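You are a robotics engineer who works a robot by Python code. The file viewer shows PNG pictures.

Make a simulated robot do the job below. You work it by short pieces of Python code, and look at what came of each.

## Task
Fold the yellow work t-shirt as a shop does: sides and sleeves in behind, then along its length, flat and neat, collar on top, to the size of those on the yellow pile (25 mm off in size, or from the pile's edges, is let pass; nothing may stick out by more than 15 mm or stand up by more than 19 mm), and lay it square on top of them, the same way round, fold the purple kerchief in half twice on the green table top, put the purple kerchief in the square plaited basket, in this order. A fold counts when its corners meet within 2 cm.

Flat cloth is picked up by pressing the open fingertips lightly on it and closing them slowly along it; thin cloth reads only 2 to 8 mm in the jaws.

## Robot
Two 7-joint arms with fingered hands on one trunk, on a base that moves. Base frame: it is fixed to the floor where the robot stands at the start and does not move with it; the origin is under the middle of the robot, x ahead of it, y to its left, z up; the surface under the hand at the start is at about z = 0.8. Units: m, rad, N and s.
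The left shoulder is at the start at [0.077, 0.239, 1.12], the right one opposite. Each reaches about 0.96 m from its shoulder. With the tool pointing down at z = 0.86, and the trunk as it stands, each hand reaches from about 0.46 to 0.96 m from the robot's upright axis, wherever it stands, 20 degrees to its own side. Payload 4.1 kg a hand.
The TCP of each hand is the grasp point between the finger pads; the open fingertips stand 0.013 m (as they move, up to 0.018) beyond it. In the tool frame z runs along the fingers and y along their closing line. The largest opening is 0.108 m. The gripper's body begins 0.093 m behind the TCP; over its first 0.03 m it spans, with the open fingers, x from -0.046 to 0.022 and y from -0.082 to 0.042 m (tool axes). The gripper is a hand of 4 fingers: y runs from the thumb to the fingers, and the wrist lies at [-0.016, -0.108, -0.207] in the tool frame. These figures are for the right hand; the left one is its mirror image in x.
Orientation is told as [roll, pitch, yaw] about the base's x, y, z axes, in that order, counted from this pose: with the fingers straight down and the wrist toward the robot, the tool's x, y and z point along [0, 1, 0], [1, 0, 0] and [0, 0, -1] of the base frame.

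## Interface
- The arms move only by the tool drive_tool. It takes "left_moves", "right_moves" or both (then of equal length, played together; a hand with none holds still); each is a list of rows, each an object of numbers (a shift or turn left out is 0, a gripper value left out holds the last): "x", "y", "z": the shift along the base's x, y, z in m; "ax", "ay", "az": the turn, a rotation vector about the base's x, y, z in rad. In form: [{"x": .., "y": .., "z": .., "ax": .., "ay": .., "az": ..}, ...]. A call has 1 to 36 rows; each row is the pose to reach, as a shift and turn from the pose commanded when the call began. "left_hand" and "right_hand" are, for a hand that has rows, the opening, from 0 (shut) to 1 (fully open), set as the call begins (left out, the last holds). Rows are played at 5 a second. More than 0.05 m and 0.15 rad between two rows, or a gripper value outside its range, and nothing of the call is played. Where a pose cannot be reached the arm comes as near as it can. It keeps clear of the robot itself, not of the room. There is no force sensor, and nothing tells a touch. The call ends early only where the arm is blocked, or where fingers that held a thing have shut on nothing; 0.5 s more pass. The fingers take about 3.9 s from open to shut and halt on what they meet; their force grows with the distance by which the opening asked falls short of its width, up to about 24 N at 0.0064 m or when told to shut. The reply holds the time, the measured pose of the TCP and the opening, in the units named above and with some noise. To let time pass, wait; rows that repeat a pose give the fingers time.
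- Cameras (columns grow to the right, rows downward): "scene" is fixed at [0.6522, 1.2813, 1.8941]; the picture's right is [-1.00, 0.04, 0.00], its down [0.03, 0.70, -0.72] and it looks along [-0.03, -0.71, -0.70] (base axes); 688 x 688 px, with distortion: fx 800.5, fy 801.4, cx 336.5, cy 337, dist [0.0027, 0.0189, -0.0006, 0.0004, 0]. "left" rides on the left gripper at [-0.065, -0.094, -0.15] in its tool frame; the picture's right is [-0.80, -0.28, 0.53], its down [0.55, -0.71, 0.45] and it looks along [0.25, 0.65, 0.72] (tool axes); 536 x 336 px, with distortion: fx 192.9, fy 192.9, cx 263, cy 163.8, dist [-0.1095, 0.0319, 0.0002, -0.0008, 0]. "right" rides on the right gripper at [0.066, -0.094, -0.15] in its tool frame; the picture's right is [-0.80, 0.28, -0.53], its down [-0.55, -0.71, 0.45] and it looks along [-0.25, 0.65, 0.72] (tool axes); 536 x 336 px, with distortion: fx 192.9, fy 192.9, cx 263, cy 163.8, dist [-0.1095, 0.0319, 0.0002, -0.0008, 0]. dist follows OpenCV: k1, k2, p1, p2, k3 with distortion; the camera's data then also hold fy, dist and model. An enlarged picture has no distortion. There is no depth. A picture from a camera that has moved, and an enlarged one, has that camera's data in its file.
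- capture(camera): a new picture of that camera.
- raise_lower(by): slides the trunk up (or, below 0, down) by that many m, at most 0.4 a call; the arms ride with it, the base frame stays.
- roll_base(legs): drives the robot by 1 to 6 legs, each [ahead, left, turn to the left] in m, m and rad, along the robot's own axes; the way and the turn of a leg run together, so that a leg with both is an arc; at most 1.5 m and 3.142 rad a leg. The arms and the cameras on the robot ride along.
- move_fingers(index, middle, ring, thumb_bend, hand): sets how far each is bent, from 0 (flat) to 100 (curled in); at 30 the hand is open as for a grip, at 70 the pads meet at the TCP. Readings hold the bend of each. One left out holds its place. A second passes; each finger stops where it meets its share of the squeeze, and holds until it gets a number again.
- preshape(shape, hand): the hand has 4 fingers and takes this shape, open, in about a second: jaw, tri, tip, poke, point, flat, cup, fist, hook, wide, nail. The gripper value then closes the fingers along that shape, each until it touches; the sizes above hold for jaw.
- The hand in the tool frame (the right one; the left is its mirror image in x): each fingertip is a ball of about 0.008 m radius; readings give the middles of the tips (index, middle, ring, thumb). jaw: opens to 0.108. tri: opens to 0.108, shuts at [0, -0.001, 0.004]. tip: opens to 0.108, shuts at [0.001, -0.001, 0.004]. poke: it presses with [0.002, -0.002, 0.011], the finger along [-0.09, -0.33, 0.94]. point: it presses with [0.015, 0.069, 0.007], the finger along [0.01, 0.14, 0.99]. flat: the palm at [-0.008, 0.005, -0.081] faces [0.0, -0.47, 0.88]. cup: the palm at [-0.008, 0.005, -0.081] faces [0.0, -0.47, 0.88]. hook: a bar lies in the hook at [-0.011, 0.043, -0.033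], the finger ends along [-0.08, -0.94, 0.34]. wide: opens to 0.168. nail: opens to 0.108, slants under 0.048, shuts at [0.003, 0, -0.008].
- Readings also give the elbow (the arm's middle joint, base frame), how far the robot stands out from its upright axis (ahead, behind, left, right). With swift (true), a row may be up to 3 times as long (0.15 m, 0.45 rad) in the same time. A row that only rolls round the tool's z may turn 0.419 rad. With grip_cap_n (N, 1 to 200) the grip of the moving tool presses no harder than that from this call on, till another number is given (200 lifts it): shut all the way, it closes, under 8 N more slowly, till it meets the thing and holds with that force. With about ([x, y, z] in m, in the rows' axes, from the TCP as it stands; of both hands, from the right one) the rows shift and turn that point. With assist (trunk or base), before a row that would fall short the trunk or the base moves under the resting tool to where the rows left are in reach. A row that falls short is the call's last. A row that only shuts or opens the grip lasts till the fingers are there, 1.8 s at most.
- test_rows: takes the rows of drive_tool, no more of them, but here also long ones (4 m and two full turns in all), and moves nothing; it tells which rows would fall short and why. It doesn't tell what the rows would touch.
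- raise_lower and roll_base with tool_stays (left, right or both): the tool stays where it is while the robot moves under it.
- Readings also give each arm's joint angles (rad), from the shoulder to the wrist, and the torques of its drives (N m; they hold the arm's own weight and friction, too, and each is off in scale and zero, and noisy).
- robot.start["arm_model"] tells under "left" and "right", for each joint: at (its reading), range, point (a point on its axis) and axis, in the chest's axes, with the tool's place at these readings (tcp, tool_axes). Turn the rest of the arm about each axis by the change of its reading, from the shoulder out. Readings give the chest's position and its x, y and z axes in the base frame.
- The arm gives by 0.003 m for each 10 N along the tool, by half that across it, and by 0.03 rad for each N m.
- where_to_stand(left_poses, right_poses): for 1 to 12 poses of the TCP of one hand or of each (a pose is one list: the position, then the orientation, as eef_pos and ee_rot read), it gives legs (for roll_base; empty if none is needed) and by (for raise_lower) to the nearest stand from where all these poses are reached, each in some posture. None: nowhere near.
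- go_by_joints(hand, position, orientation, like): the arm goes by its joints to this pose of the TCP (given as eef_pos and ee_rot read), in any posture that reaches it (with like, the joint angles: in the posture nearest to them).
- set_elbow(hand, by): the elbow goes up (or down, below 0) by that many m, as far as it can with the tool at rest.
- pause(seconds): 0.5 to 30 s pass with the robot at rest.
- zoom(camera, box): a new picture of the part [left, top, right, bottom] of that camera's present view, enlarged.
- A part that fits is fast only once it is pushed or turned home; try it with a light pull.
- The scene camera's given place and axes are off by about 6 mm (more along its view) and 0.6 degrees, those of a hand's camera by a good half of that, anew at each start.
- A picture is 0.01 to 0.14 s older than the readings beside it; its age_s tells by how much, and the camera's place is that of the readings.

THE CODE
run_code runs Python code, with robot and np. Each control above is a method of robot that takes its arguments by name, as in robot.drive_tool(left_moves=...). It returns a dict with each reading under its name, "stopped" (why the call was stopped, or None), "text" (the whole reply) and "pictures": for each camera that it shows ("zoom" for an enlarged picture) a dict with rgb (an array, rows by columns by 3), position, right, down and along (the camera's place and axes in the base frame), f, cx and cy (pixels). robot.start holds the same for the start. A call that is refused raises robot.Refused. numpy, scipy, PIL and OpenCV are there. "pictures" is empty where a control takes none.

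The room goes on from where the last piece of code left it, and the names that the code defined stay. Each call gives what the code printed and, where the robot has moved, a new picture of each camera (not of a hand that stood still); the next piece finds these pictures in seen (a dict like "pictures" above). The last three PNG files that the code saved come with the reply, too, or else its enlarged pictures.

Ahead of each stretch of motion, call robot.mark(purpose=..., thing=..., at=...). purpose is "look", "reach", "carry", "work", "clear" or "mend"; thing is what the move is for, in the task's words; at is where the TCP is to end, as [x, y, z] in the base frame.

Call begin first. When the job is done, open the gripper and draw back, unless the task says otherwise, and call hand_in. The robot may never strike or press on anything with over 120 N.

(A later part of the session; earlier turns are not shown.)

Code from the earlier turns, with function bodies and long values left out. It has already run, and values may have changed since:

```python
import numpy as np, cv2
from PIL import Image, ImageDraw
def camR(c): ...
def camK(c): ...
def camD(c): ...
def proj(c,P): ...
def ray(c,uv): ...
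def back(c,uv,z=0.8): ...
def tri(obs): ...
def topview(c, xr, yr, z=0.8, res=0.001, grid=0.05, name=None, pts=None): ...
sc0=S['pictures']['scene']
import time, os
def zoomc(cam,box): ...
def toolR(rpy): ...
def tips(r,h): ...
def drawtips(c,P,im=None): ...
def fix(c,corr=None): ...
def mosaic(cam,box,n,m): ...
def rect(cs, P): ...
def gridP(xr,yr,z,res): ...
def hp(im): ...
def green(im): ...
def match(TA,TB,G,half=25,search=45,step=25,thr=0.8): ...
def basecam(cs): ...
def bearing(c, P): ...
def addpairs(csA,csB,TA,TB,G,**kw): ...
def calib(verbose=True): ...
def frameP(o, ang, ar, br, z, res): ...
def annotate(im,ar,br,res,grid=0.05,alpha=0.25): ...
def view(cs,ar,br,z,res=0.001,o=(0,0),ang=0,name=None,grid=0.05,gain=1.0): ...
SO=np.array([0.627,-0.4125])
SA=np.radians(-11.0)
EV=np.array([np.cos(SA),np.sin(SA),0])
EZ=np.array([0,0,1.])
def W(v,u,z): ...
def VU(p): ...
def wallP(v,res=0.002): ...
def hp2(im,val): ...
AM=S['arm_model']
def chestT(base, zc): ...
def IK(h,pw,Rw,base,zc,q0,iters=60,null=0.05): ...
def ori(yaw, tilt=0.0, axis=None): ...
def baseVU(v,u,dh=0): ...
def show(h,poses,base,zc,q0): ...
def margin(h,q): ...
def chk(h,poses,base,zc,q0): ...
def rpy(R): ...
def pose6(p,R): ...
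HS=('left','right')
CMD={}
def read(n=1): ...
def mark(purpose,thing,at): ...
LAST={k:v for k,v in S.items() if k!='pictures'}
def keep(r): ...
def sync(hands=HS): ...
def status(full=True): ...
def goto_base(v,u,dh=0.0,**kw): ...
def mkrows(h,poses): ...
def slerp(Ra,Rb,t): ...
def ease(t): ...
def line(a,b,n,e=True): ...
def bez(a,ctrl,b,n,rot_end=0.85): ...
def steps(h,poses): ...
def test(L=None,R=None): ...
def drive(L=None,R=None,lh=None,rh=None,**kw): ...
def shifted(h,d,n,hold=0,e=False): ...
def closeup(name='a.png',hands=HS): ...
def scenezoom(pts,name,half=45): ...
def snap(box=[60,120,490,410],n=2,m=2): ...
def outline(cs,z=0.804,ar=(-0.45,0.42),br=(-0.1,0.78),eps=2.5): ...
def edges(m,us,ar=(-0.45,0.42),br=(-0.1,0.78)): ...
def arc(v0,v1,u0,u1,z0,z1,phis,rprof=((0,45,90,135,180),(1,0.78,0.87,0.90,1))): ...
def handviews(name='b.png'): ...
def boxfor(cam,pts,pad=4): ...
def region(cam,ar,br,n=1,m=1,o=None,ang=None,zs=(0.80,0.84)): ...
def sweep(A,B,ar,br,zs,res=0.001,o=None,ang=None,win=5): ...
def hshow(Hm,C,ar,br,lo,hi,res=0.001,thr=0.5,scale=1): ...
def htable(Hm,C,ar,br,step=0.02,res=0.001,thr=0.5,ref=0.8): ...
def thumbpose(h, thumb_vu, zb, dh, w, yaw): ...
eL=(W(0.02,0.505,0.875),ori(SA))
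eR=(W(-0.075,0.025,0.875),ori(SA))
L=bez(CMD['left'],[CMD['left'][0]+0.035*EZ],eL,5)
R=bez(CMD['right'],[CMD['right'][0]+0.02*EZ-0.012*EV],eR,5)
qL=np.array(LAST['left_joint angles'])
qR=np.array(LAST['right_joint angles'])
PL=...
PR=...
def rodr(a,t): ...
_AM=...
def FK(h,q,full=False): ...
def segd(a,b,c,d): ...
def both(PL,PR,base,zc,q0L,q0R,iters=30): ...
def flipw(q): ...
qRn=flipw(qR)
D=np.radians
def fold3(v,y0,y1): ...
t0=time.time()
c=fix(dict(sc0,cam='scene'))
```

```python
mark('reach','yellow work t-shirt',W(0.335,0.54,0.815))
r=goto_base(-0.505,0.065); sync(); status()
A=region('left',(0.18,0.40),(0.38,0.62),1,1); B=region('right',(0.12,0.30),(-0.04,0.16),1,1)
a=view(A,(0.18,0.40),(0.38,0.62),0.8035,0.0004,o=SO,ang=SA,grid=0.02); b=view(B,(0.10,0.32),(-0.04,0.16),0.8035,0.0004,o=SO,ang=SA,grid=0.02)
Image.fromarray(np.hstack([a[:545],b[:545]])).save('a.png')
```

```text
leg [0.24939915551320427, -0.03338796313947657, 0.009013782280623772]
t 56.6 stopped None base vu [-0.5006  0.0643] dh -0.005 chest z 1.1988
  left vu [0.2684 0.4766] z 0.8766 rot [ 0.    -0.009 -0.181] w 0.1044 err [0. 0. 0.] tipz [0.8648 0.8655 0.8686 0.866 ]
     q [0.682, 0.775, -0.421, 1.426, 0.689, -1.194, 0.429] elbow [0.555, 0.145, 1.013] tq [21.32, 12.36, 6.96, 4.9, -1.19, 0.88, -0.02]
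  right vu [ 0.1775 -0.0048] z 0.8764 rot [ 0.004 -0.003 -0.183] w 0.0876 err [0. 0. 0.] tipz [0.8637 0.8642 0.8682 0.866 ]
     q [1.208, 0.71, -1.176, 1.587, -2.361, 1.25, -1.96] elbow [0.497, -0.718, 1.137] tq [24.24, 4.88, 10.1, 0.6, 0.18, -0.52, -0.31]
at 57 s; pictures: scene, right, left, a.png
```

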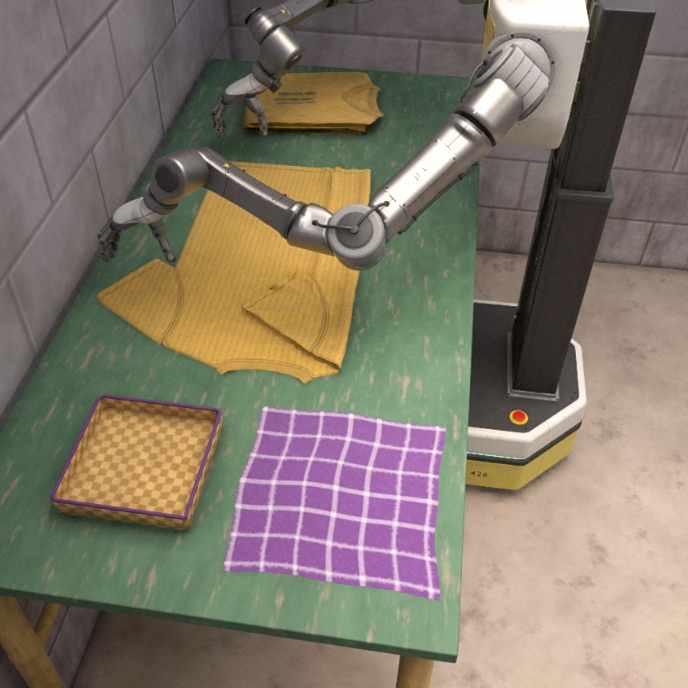

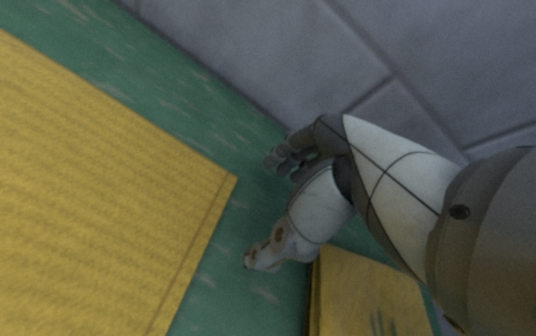

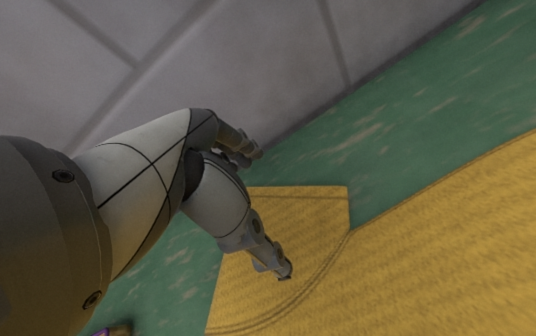

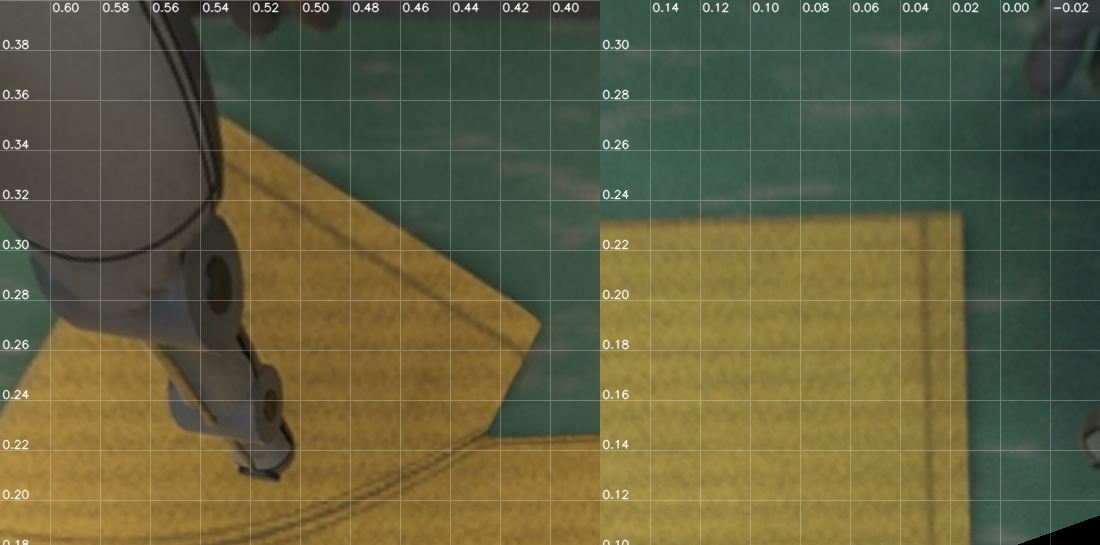

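```python
gL=(W(0.3307,0.5347,0.8128),ori(SA+0.18,-0.02)); gR=(W(0.218,0.032,0.8128),ori(SA+0.02,-0.02))
def approach(h,g,n1,n2,hgt=0.018,ctrl=None):
    pre=(g[0]+hgt*EZ,g[1]); a=CMD[h]
    c=[np.r_[g[0][:2],max(a[0][2],g[0][2]+0.04)]] if ctrl is None else ctrl
    P=[a[0]]+c+[pre[0]]; out=[]
    for t in np.arange(1,n1+1)/n1:
        s=0.6*t+0.4*ease(t); Q=list(P)
        while len(Q)>1: Q=[Q[i]*(1-s)+Q[i+1]*s for i in range(len(Q)-1)]
        k=min(1,t/0.9); out.append((Q[0],slerp(a[1],g[1],0.7*k+0.3*ease(k))))
    return out+[(g[0]+hgt*EZ*(1-t)**1.5,g[1]) for t in np.arange(1,n2+1)/n2]
L=approach('left',gL,13,4); R=approach('right',gR,13,4)
if test(L,R):
    drive(L,R,0.022/0.108,0.022/0.108); status(); print(VU(tips(LAST,'left')),VU(tips(LAST,'right'))); closeup()
```

```text
L steps [0.011 0.017]
R steps [0.007 0.002]
every row is in reach
t 60.5 stopped None base vu [-0.5008  0.0642] dh -0.005 chest z 1.199
  left vu [0.3323 0.5344] z 0.8137 rot [-0.007 -0.021 -0.016] w 0.024 err [ 0.0016 -0.0006  0.0009] tipz [0.8022 0.8023 0.8057 0.8022]
     q [0.848, 0.648, -0.471, 0.862, 0.658, -0.923, 0.36] elbow [0.598, 0.082, 1.031] tq [21.54, 12.23, 3.59, 3.8, -0.96, 0.61, 0.02]
  right vu [0.2189 0.0317] z 0.8144 rot [ 0.002 -0.016 -0.173] w 0.0225 err [ 0.0008 -0.0004  0.0016] tipz [0.8021 0.8023 0.8067 0.8024]
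     q [1.187, 0.539, -1.22, 1.312, -2.429, 1.11, -2.005] elbow [0.519, -0.665, 1.104] tq [22.88, 3.16, 7.8, 0.79, 0.33, -0.46, -0.34]
[[0.3523 0.5287]
 [0.3497 0.5473]
 [0.3467 0.5643]
 [0.3129 0.532 ]] [[0.2376 0.0417]
 [0.2381 0.0219]
 [0.2386 0.0047]
 [0.1993 0.0306]]
at 60 s; pictures: scene, right, left, a.png
```

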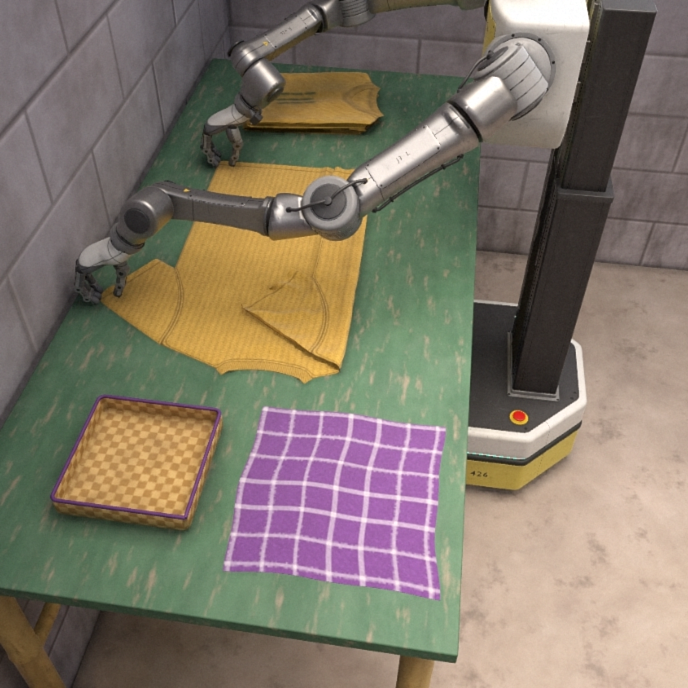

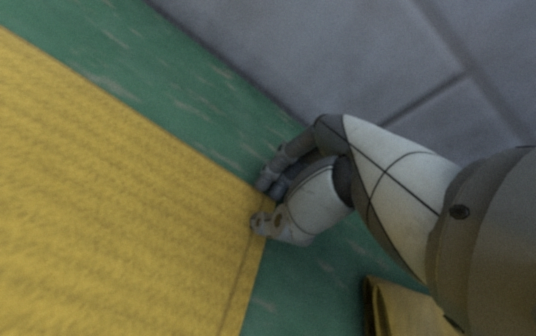

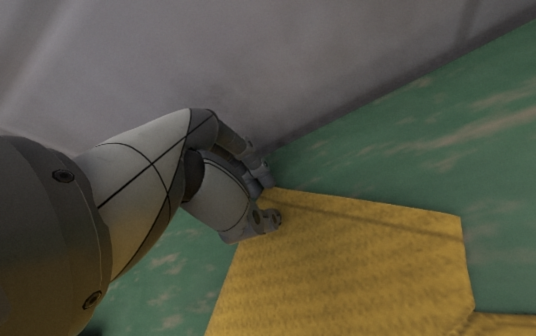

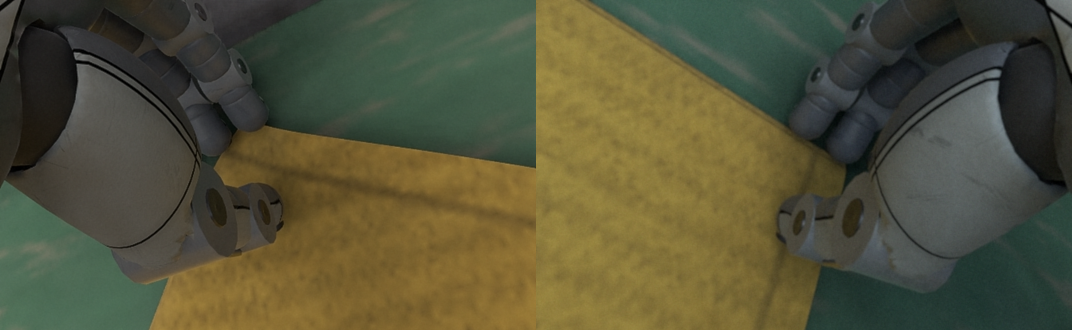

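```python
def ydir(h): d=CMD[h][1][:,1].copy(); d[2]=0; return d/np.linalg.norm(d)
mark('work','yellow work t-shirt',CMD['left'][0]-0.008*ydir('left'))
drive(shifted('left',-0.008*ydir('left')-0.0004*EZ,4,2),shifted('right',-0.008*ydir('right'),4,2),0,0); status(False); print(LAST['left_fingertips'],LAST['right_fingertips']); print(VU(tips(LAST,'left')),VU(tips(LAST,'right')))
closeup(); scenezoom([CMD['left'][0],CMD['right'][0]],'b.png',half=35)
```

```text
t 62.2 stopped None base vu [-0.5007  0.0643] dh -0.005 chest z 1.1989
  left vu [0.3235 0.533 ] z 0.8148 rot [-0.005 -0.021 -0.014] w 0.0 err [ 0.0006 -0.0004  0.0024] tipz [0.8031 0.8006 0.8065 0.8018]
  right vu [0.2107 0.0318] z 0.8152 rot [ 0.004 -0.017 -0.173] w 0.0 err [ 0.0007 -0.0002  0.0024] tipz [0.8031 0.8017 0.8069 0.8029]
[[-0.0085, 0.002, 0.0038], [0.0097, 0.0007, 0.0062], [0.0264, 0.0004, 0.0002], [-0.0012, -0.0063, 0.0049]] [[0.009, 0.0033, 0.0042], [-0.0099, 0.0038, 0.0055], [-0.0268, 0.0003, 0.0002], [0.0018, -0.0091, 0.0042]]
[[0.3271 0.525 ]
 [0.3226 0.5427]
 [0.3193 0.5591]
 [0.3177 0.5307]] [[0.2139 0.0409]
 [0.2148 0.022 ]
 [0.2115 0.005 ]
 [0.2016 0.0334]]
at 62 s; pictures: scene, right, left, a.png, b.png
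```

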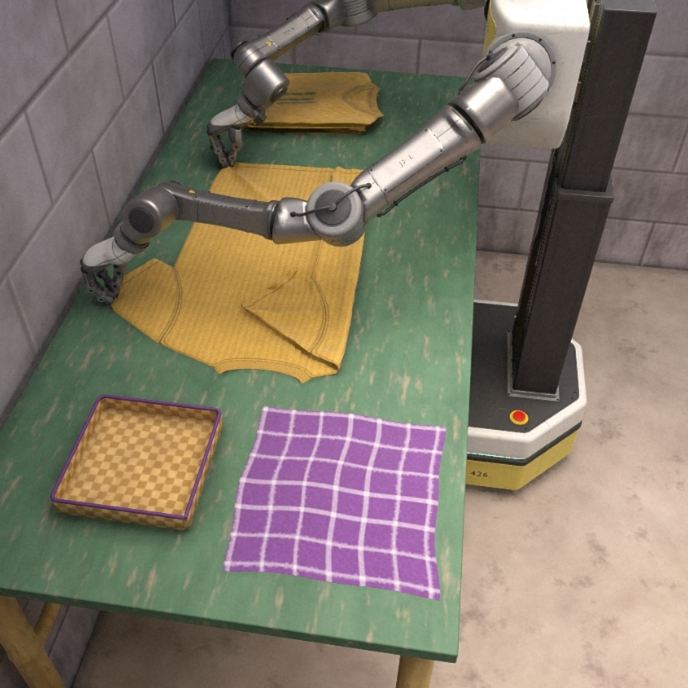

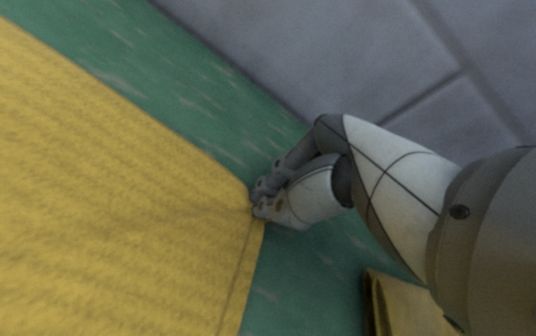

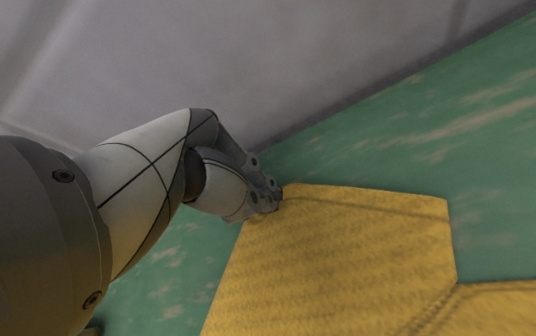

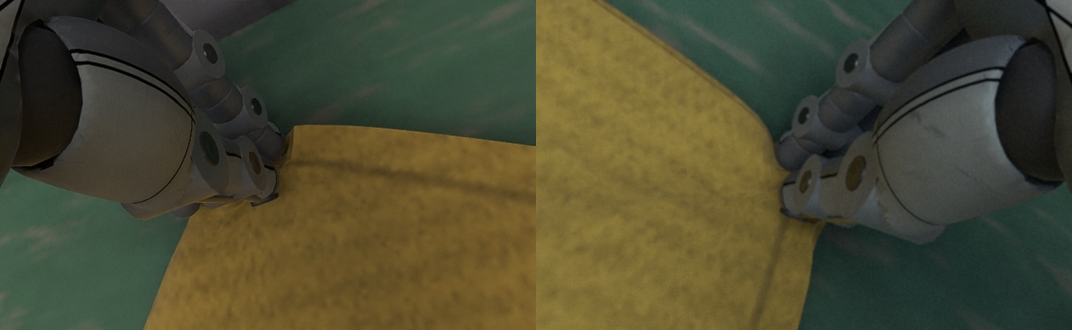

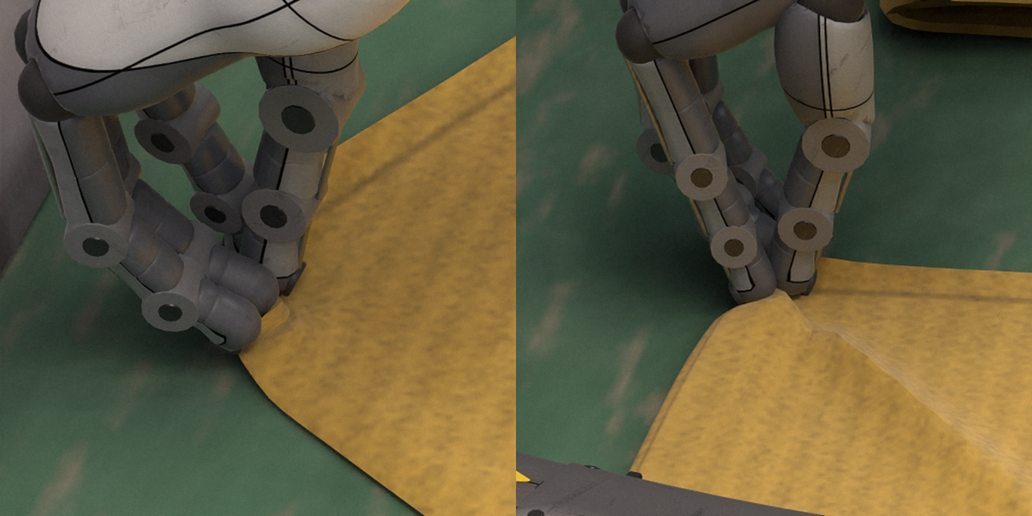

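```python
N=28
ts=np.arange(1,N+1)/N; ph=180*(0.6*ts+0.4*ease(ts)); phh=180*np.clip((ph-3)/165,0,1)
prof=((0,20,45,90,135,180),(1,0.90,0.84,0.90,0.93,1))
PLs=arc(0.323,-0.067,0.533,0.525,0.815,0.829,ph,prof); PRs=arc(0.2103,0.069,0.032,0.028,0.815,0.826,phh,((0,45,90,135,180),(1,0.92,0.95,1.0,1)))
FL=[(p,ori(SA+0.18-0.28*a/180,-0.02-0.33*a/180)) for p,a in zip(PLs,ph)]
FR=[(p,ori(SA+0.02,-0.02-0.36*a/180)) for p,a in zip(PRs,phh)]
if test(FL,FR):
    mark('work','yellow work t-shirt',FL[-1][0])
    drive(FL[:12],FR[:12]); status()
    Image.fromarray(zoomc('scene',[90,110,370,390])['rgb']).save('a.png'); handviews()
```

```text
L steps [0.024 0.019]
R steps [0.01  0.017]
every row is in reach
t 66.6 stopped None base vu [-0.5007  0.0643] dh -0.005 chest z 1.1984
  left vu [0.1744 0.5305] z 0.9850 rot [-0.009 -0.154 -0.127] w 0.0 err [ 0.0011  0.0006 -0.0009] tipz [0.9726 0.9729 0.9759 0.9744]
     q [0.433, 1.011, -0.169, 1.895, 0.742, -1.293, 0.572] elbow [0.479, 0.242, 1.031] tq [15.45, 16.18, 8.37, 3.47, -1.34, 0.89, 0.02]
  right vu [0.1539 0.0304] z 0.8839 rot [ 0.    -0.171 -0.173] w 0.0 err [ 0.0006  0.     -0.0008] tipz [0.8722 0.873  0.877  0.8735]
     q [1.215, 0.67, -1.218, 1.768, -2.588, 1.349, -1.751] elbow [0.504, -0.705, 1.132] tq [23.61, 4.43, 10.46, 1.36, -0.19, -0.26, -0.28]
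at 67 s; pictures: scene, right, left, a.png, b.png
```

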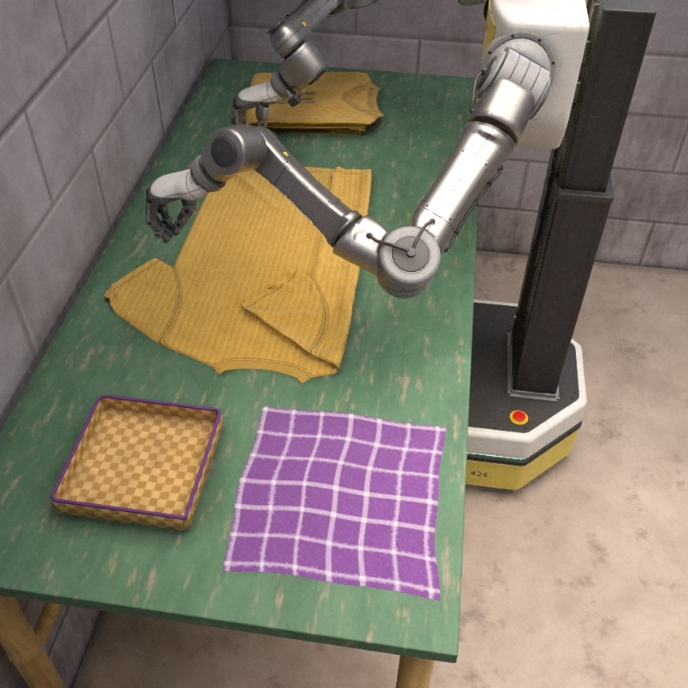

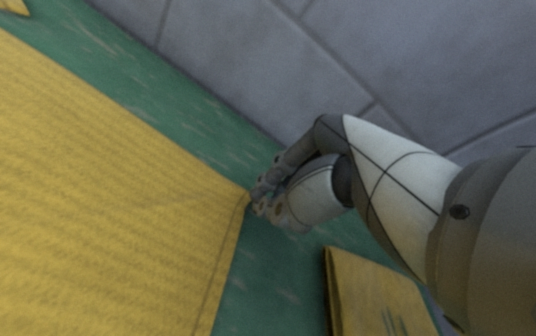

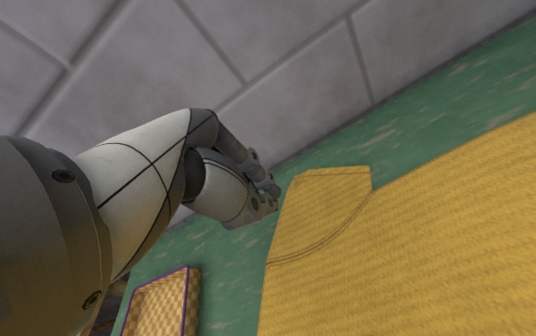

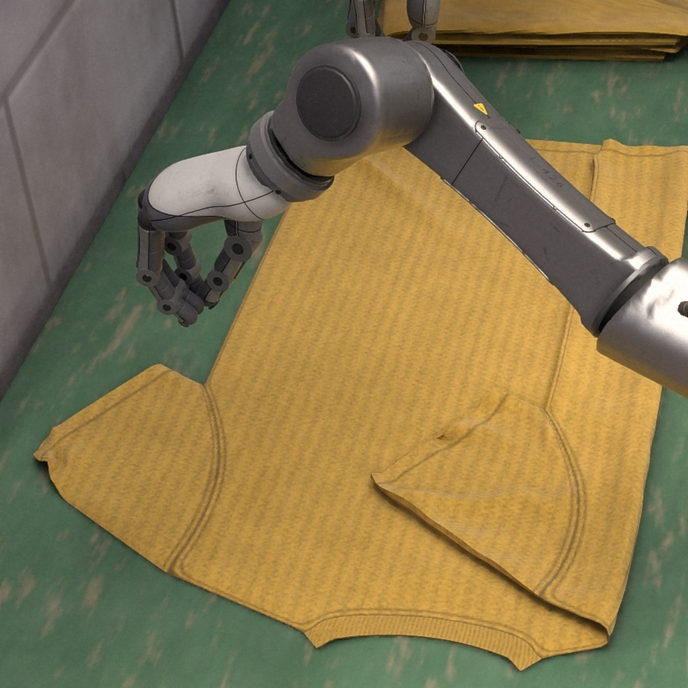

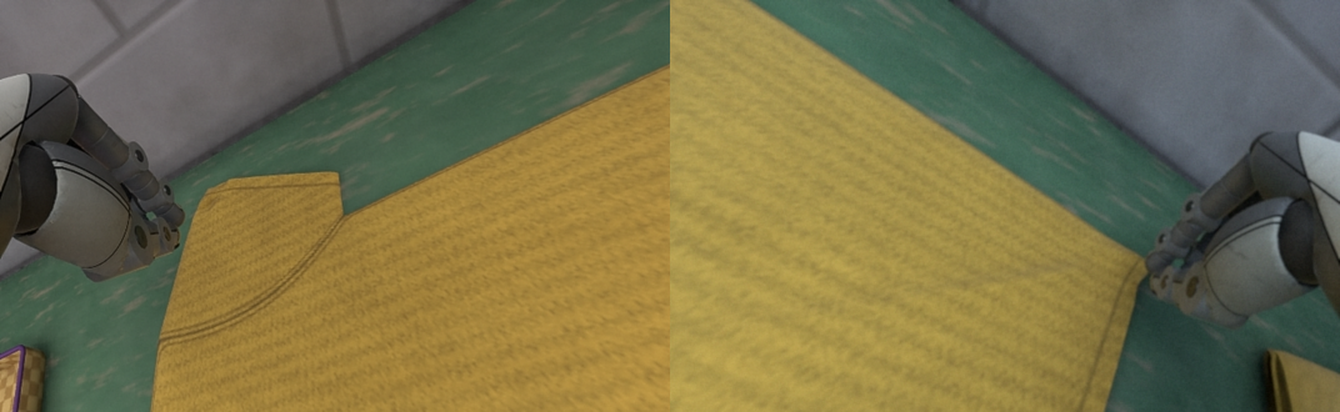

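```python
A=region('left',(0.18,0.40),(0.38,0.62),1,1); B=region('right',(0.12,0.30),(-0.04,0.16),1,1); Cc=region('scene',(0.18,0.40),(0.38,0.62),1,1)
a=view(A,(0.18,0.40),(0.42,0.62),0.8035,0.0004,o=SO,ang=SA,grid=0.02,gain=1.3); b=view(B,(0.10,0.32),(-0.04,0.12),0.8035,0.0004,o=SO,ang=SA,grid=0.02,gain=1.3); c=view(Cc,(0.18,0.40),(0.42,0.62),0.8035,0.0004,o=SO,ang=SA,grid=0.02)
Image.fromarray(np.hstack([a[:545],c[:545],b[:545]])).save('a.png')
scenezoom([W(0.33,0.53,0.805)],'b.png',half=25)
```

```text
at 67 s; pictures: a.png, b.png
```

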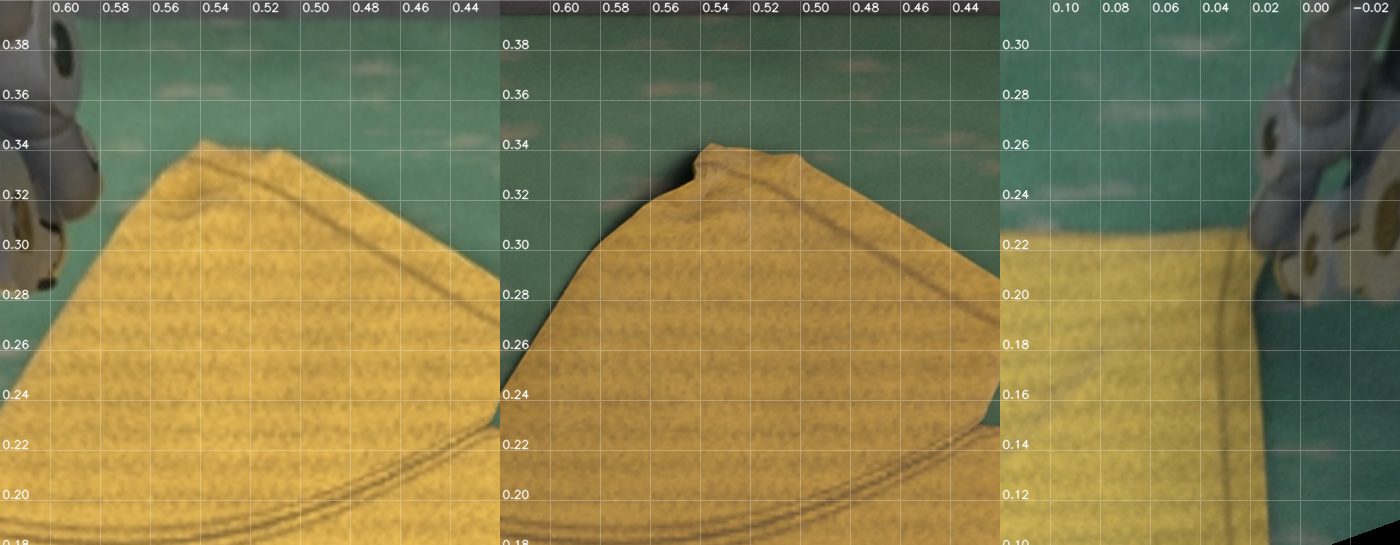

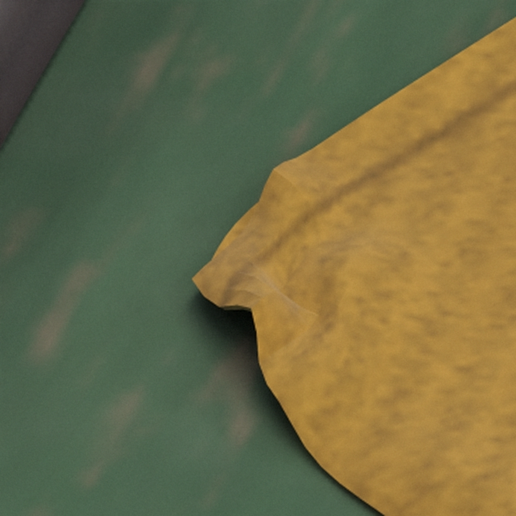

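```python
gL=(W(0.304,0.525,0.8125),ori(SA+0.08,-0.015)); gR=(W(0.193,0.037,0.8125),ori(SA+0.02,-0.015))
L=approach('left',gL,9,4,ctrl=[W(0.29,0.525,0.93)]); R=approach('right',gR,9,4)
if test(L,R):
    mark('mend','yellow work t-shirt',gL[0])
    drive(L,R,0.039/0.108,0.039/0.108); status(False); print(VU(tips(LAST,'left')),VU(tips(LAST,'right'))); closeup('a.png')
    drive(shifted('left',-0.016*ydir('left'),6,3),shifted('right',-0.016*ydir('right'),6,3),0,0); status(False); print(LAST['left_fingertips'],LAST['right_fingertips']); print(VU(tips(LAST,'left')),VU(tips(LAST,'right')))
    closeup('b.png'); scenezoom([CMD['left'][0],CMD['right'][0]],'c.png',half=35)
```

```text
L steps [0.028 0.02 ]
R steps [0.01  0.023]
every row is in reach
t 69.7 stopped None base vu [-0.5007  0.0643] dh -0.005 chest z 1.199
  left vu [0.3053 0.5257] z 0.8143 rot [ 0.002 -0.019 -0.114] w 0.0387 err [0.0014 0.0005 0.0018] tipz [0.8006 0.8028 0.8068 0.8023]
  right vu [0.1934 0.0374] z 0.8143 rot [-0.003 -0.012 -0.173] w 0.0378 err [0.0005 0.0003 0.0018] tipz [0.8027 0.8022 0.8057 0.8022]
[[0.333  0.5193]
 [0.3315 0.5377]
 [0.33   0.5549]
 [0.2777 0.526 ]] [[0.2187 0.046 ]
 [0.2201 0.0279]
 [0.2171 0.0106]
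 [0.1681 0.0345]]
t 72.3 stopped None base vu [-0.5007  0.0643] dh -0.005 chest z 1.1989
  left vu [0.2897 0.5246] z 0.8149 rot [ 0.002 -0.017 -0.115] w 0.0 err [0.0018 0.0006 0.0024] tipz [0.8017 0.8015 0.806  0.8034]
  right vu [0.1785 0.0363] z 0.8141 rot [-0.003 -0.019 -0.175] w 0.0072 err [ 0.0014 -0.0006  0.0016] tipz [0.8024 0.8024 0.8051 0.8061]
[[-0.0078, 0.006, 0.0053], [0.0099, 0.0047, 0.0055], [0.0268, 0.0004, 0.001], [-0.0006, -0.0083, 0.0034]] [[0.0089, 0.0117, 0.0039], [-0.0099, 0.0123, 0.004], [-0.0266, 0.0067, 0.0012], [0.0014, -0.0045, -0.0001]]
[[0.2964 0.5173]
 [0.2937 0.5349]
 [0.2881 0.5514]
 [0.2815 0.5234]] [[0.1902 0.0454]
 [0.1911 0.0266]
 [0.1857 0.0099]
 [0.174  0.0377]]
at 73 s; pictures: scene, right, left, a.png, b.png, c.png
```

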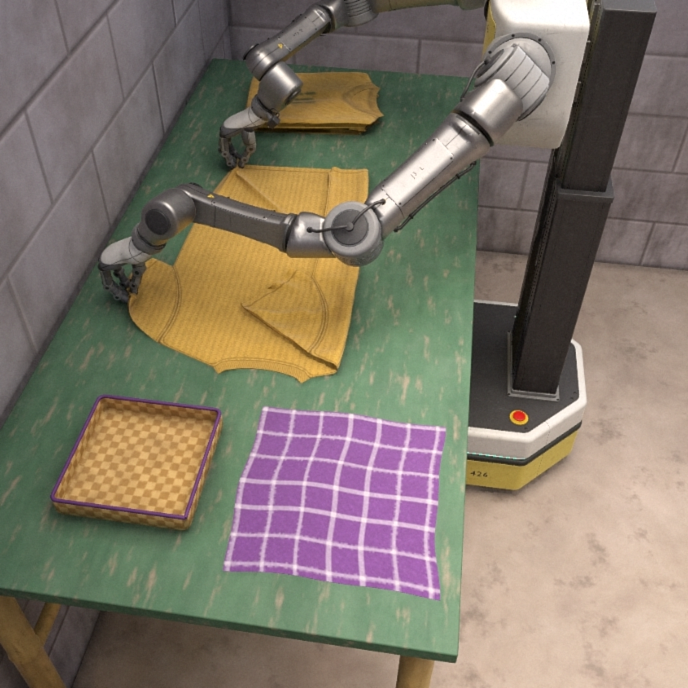

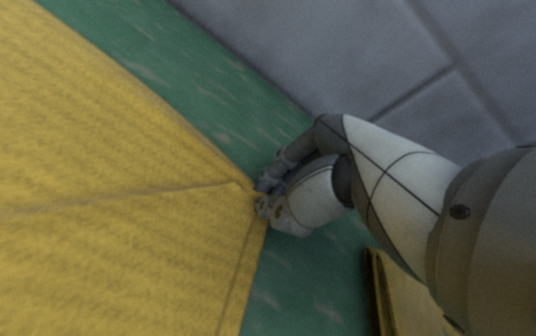

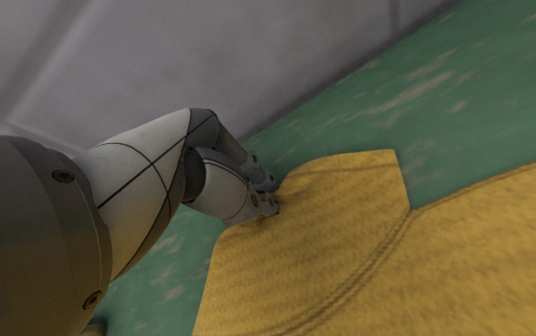

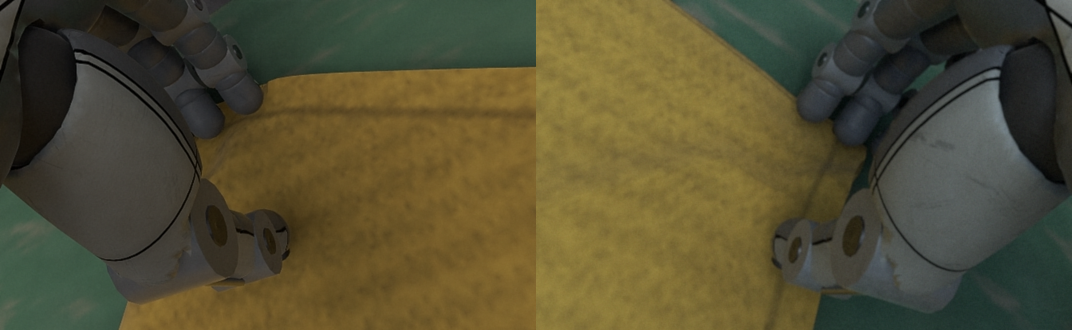

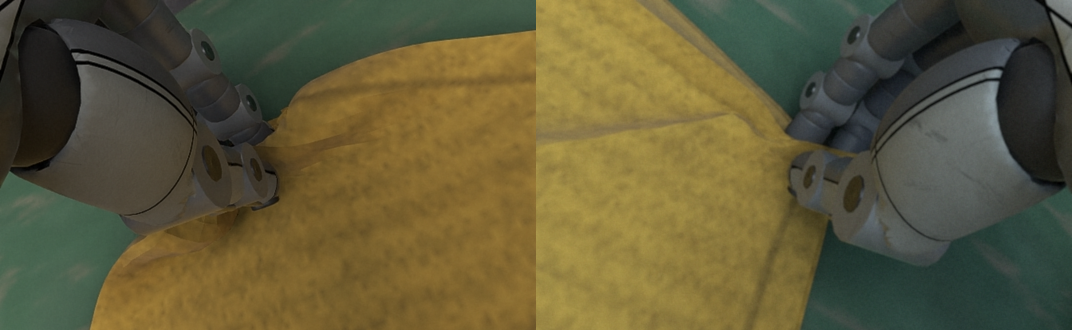

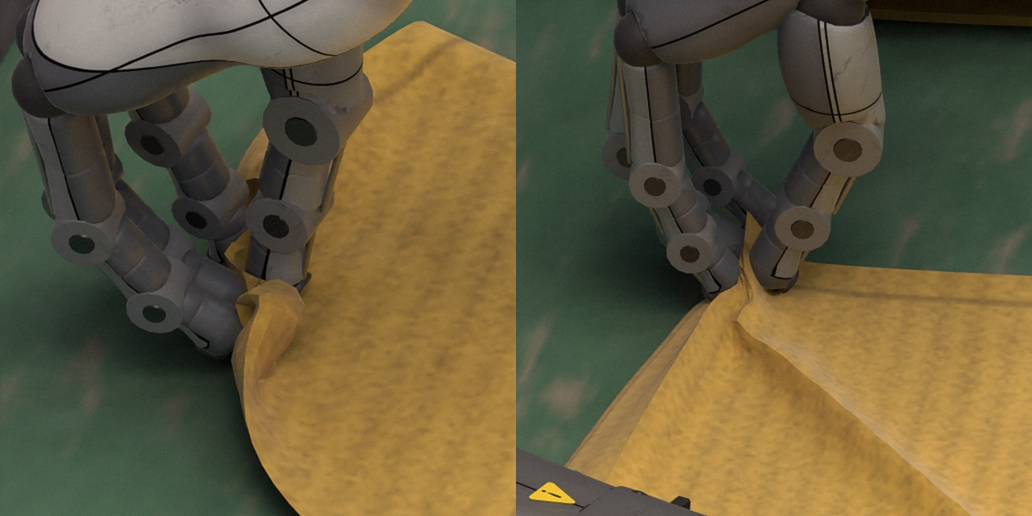

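```python
cs=snap(); o,m=outline(cs); edges(m,[0.02,0.05,0.1,0.15,0.4,0.45,0.5,0.55,0.6,0.65]); print(o[o[:,1]>0.68])
def nearv(m,u):
    c=int(round((0.78-u)/0.001)); r=np.where(m[:,c])[0]; return 0.42-r[-1]*0.001
n0,n1=nearv(m,0.1),nearv(m,0.54); print(n0,n1)
c0=n0+0.287; c1=n1+0.287
e0=2*c0-0.174-0.007; e1=2*c1-0.2815+0.002; print(c0,c1,e0,e1)
PLs=arc(0.288,e1,0.524,0.514,0.815,0.829,ph,prof); PRs=arc(0.177,e0,0.037,0.034,0.815,0.826,phh,((0,45,90,135,180),(1,1.0,1.1,1.1,1)))
FL=[(p,ori(SA+0.08-0.18*a/180,-0.015-0.38*a/180)) for p,a in zip(PLs,ph)]
FR=[(p,ori(SA+0.02,-0.015-0.40*a/180)) for p,a in zip(PRs,phh)]
if test(FL,FR):
    mark('work','yellow work t-shirt',FL[-1][0])
    drive(FL[:10],FR[:10]); status(False)
    Image.fromarray(zoomc('scene',[90,110,370,390])['rgb']).save('a.png'); handviews()
```

```text
u 0.02 far 0.108 near -0.133 w 0.241
u 0.05 far 0.199 near -0.138 w 0.337
u 0.10 far 0.208 near -0.143 w 0.351
u 0.15 far 0.215 near -0.082 w 0.297
u 0.40 far 0.230 near -0.159 w 0.389
u 0.45 far 0.284 near -0.159 w 0.443
u 0.50 far 0.281 near -0.160 w 0.441
u 0.55 far 0.286 near -0.161 w 0.447
u 0.60 far 0.259 near -0.161 w 0.420
u 0.65 far 0.193 near -0.158 w 0.351
[[ 0.076  0.694]
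 [ 0.059  0.71 ]
 [ 0.047  0.7  ]
 [ 0.031  0.694]
 [-0.015  0.687]
 [-0.068  0.693]
 [-0.099  0.709]
 [-0.113  0.694]
 [-0.14   0.684]]
-0.14300000000000007 -0.16199999999999998
0.1439999999999999 0.125 0.10699999999999982 -0.02949999999999997
L steps [0.019 0.018]
R steps [0.006 0.019]
every row is in reach
t 75.3 stopped None base vu [-0.5007  0.0643] dh -0.005 chest z 1.1995
  left vu [0.1994 0.521 ] z 0.9347 rot [-0.002 -0.14  -0.169] w 0.0 err [ 0.0017  0.     -0.0015] tipz [0.9215 0.9219 0.9257 0.9211]
  right vu [0.1608 0.0357] z 0.8486 rot [-0.005 -0.145 -0.175] w 0.0048 err [ 0.0017 -0.0006 -0.0019] tipz [0.8391 0.8376 0.8401 0.8394]
at 76 s; pictures: scene, right, left, a.png, b.png
```

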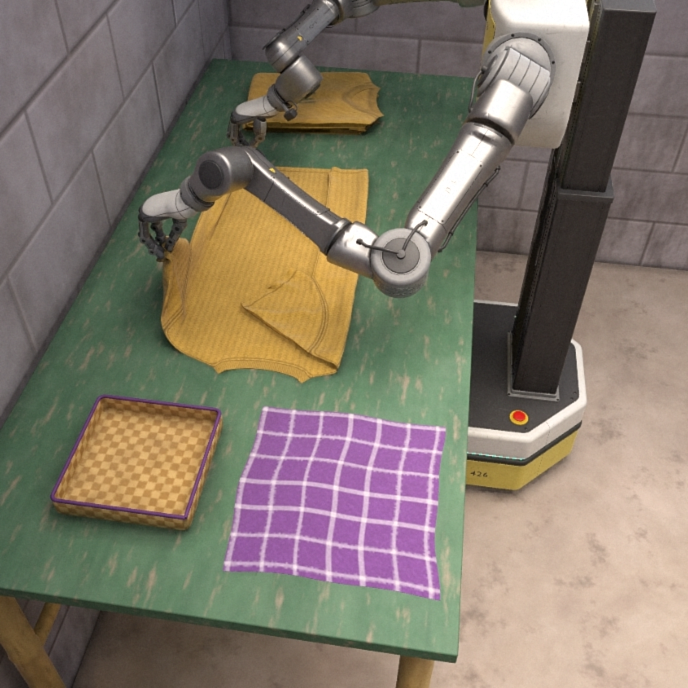

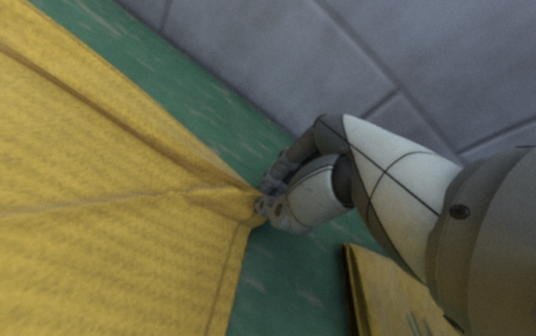

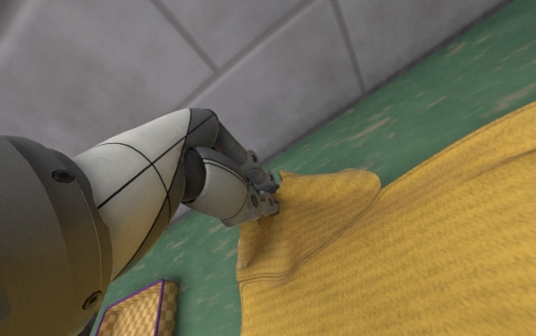

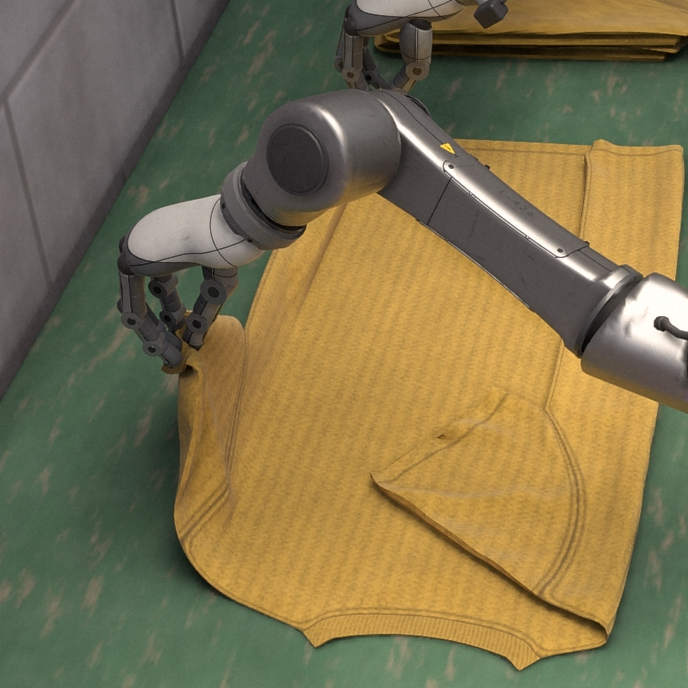

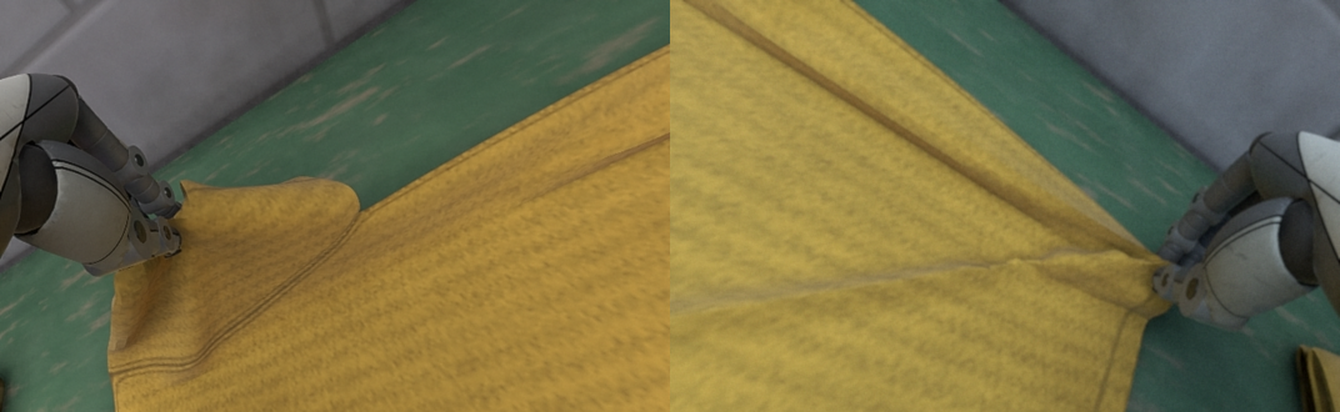

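```python
drive(FL[10:],FR[10:]); status(False)
Image.fromarray(zoomc('scene',[130,110,410,390])['rgb']).save('a.png'); handviews()
cs=snap(); o,m=outline(cs); edges(m,[0.02,0.05,0.1,0.15,0.2,0.3,0.4,0.45,0.5,0.55,0.6,0.65])
view(cs,(-0.22,0.25),(-0.08,0.78),0.805,0.001,o=SO,ang=SA,name='c.png')
```

```text
t 80.8 stopped None base vu [-0.5007  0.0643] dh -0.005 chest z 1.1986
  left vu [-0.0276  0.5145] z 0.8276 rot [ 0.04  -0.389 -0.302] w 0.0 err [ 0.002   0.0001 -0.0014] tipz [0.816  0.8167 0.8198 0.8126]
  right vu [0.1076 0.0334] z 0.8253 rot [-0.014 -0.414 -0.168] w 0.0042 err [ 0.0005 -0.0007 -0.0007] tipz [0.818  0.8175 0.8181 0.8154]
u 0.02 far 0.151 near -0.133 w 0.284
u 0.05 far 0.146 near -0.138 w 0.284
u 0.10 far 0.145 near -0.143 w 0.288
u 0.15 far 0.140 near -0.147 w 0.287
u 0.20 far 0.137 near -0.150 w 0.287
u 0.30 far 0.131 near -0.133 w 0.264
u 0.40 far 0.123 near -0.157 w 0.280
u 0.45 far 0.121 near -0.159 w 0.280
u 0.50 far 0.118 near -0.160 w 0.278
u 0.55 far 0.116 near -0.161 w 0.277
u 0.60 far 0.112 near -0.161 w 0.273
u 0.65 far 0.106 near -0.158 w 0.264
at 81 s; pictures: scene, right, left, a.png, b.png, c.png
```

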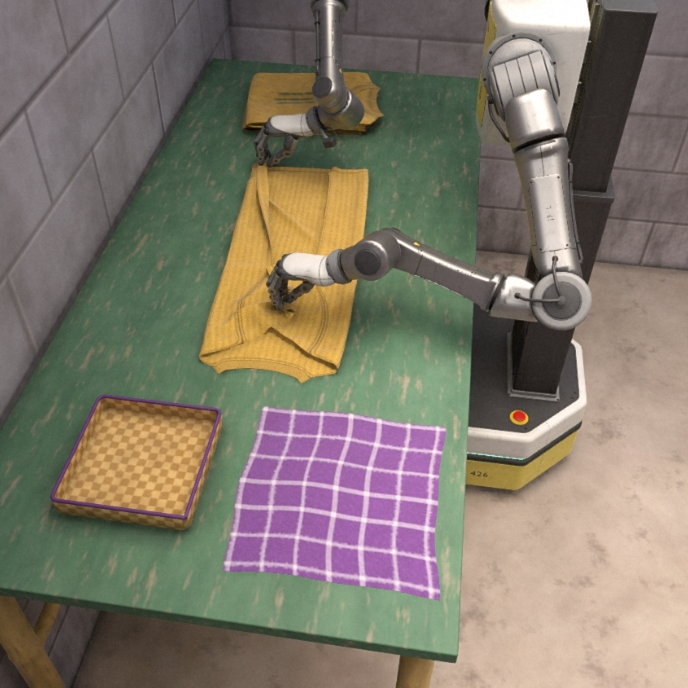

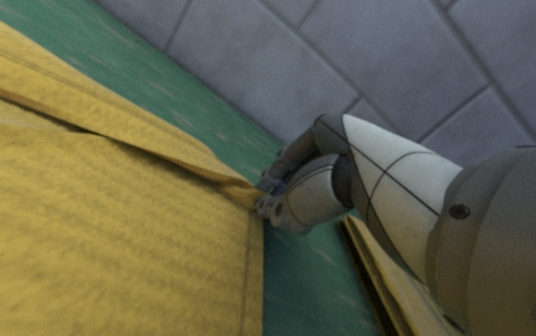

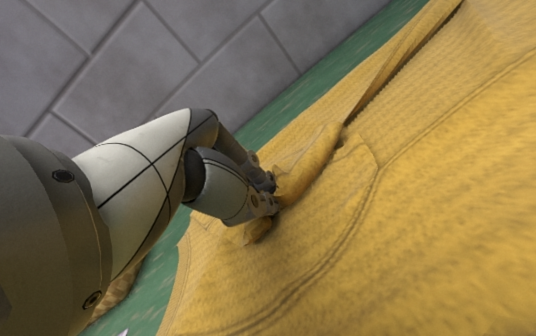

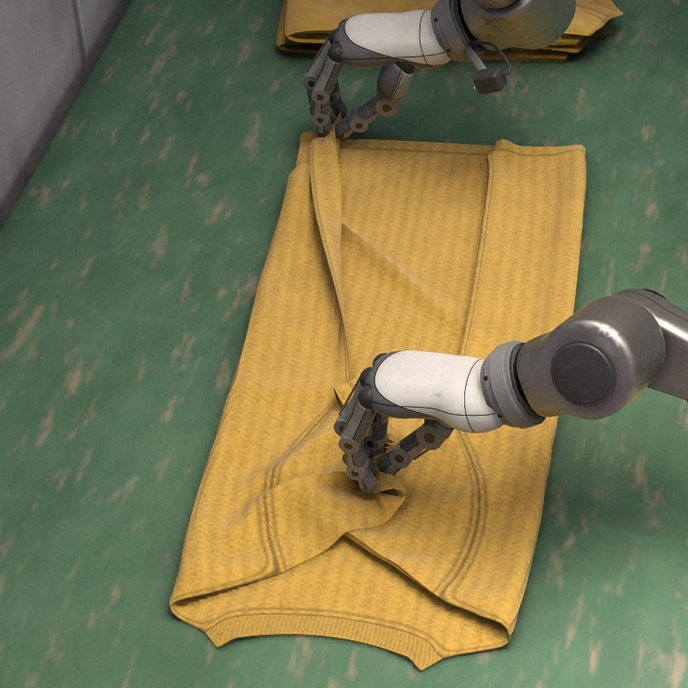

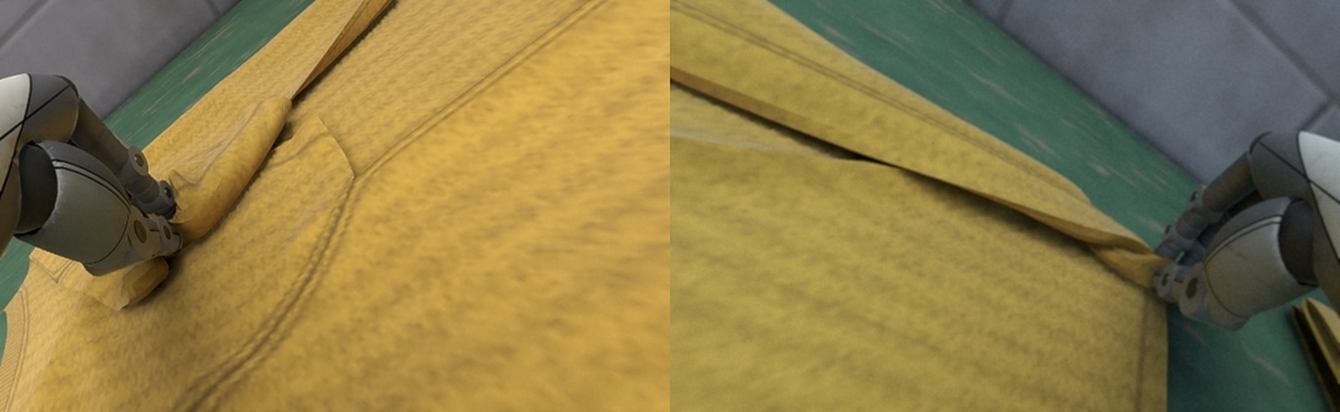

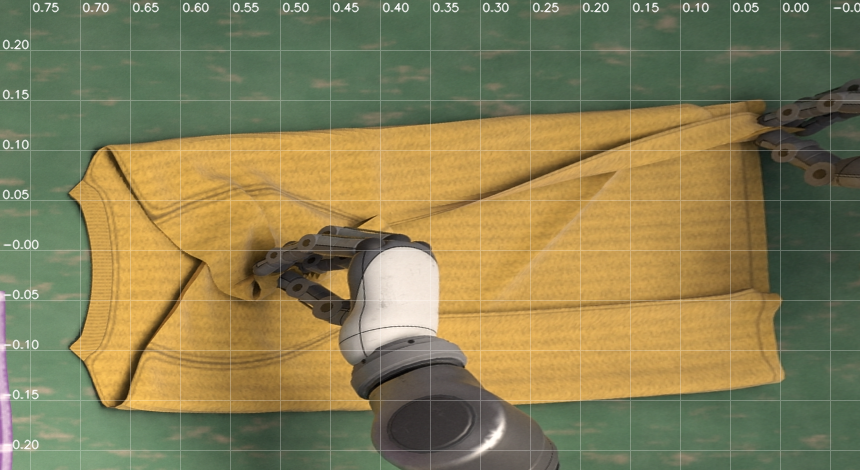

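```python
scenezoom([W(0.0,0.50,0.81),W(0.11,0.1,0.81)],'a.png',half=50)
a=zoomc('left',[220,110,400,260]); b=zoomc('right',[60,90,290,240]); im=Image.fromarray(np.hstack([a['rgb'][:330],b['rgb'][:330]])); im.resize((im.width*5//4,im.height*5//4),Image.LANCZOS).save('b.png')
```

```text
at 81 s; pictures: a.png, b.png
```

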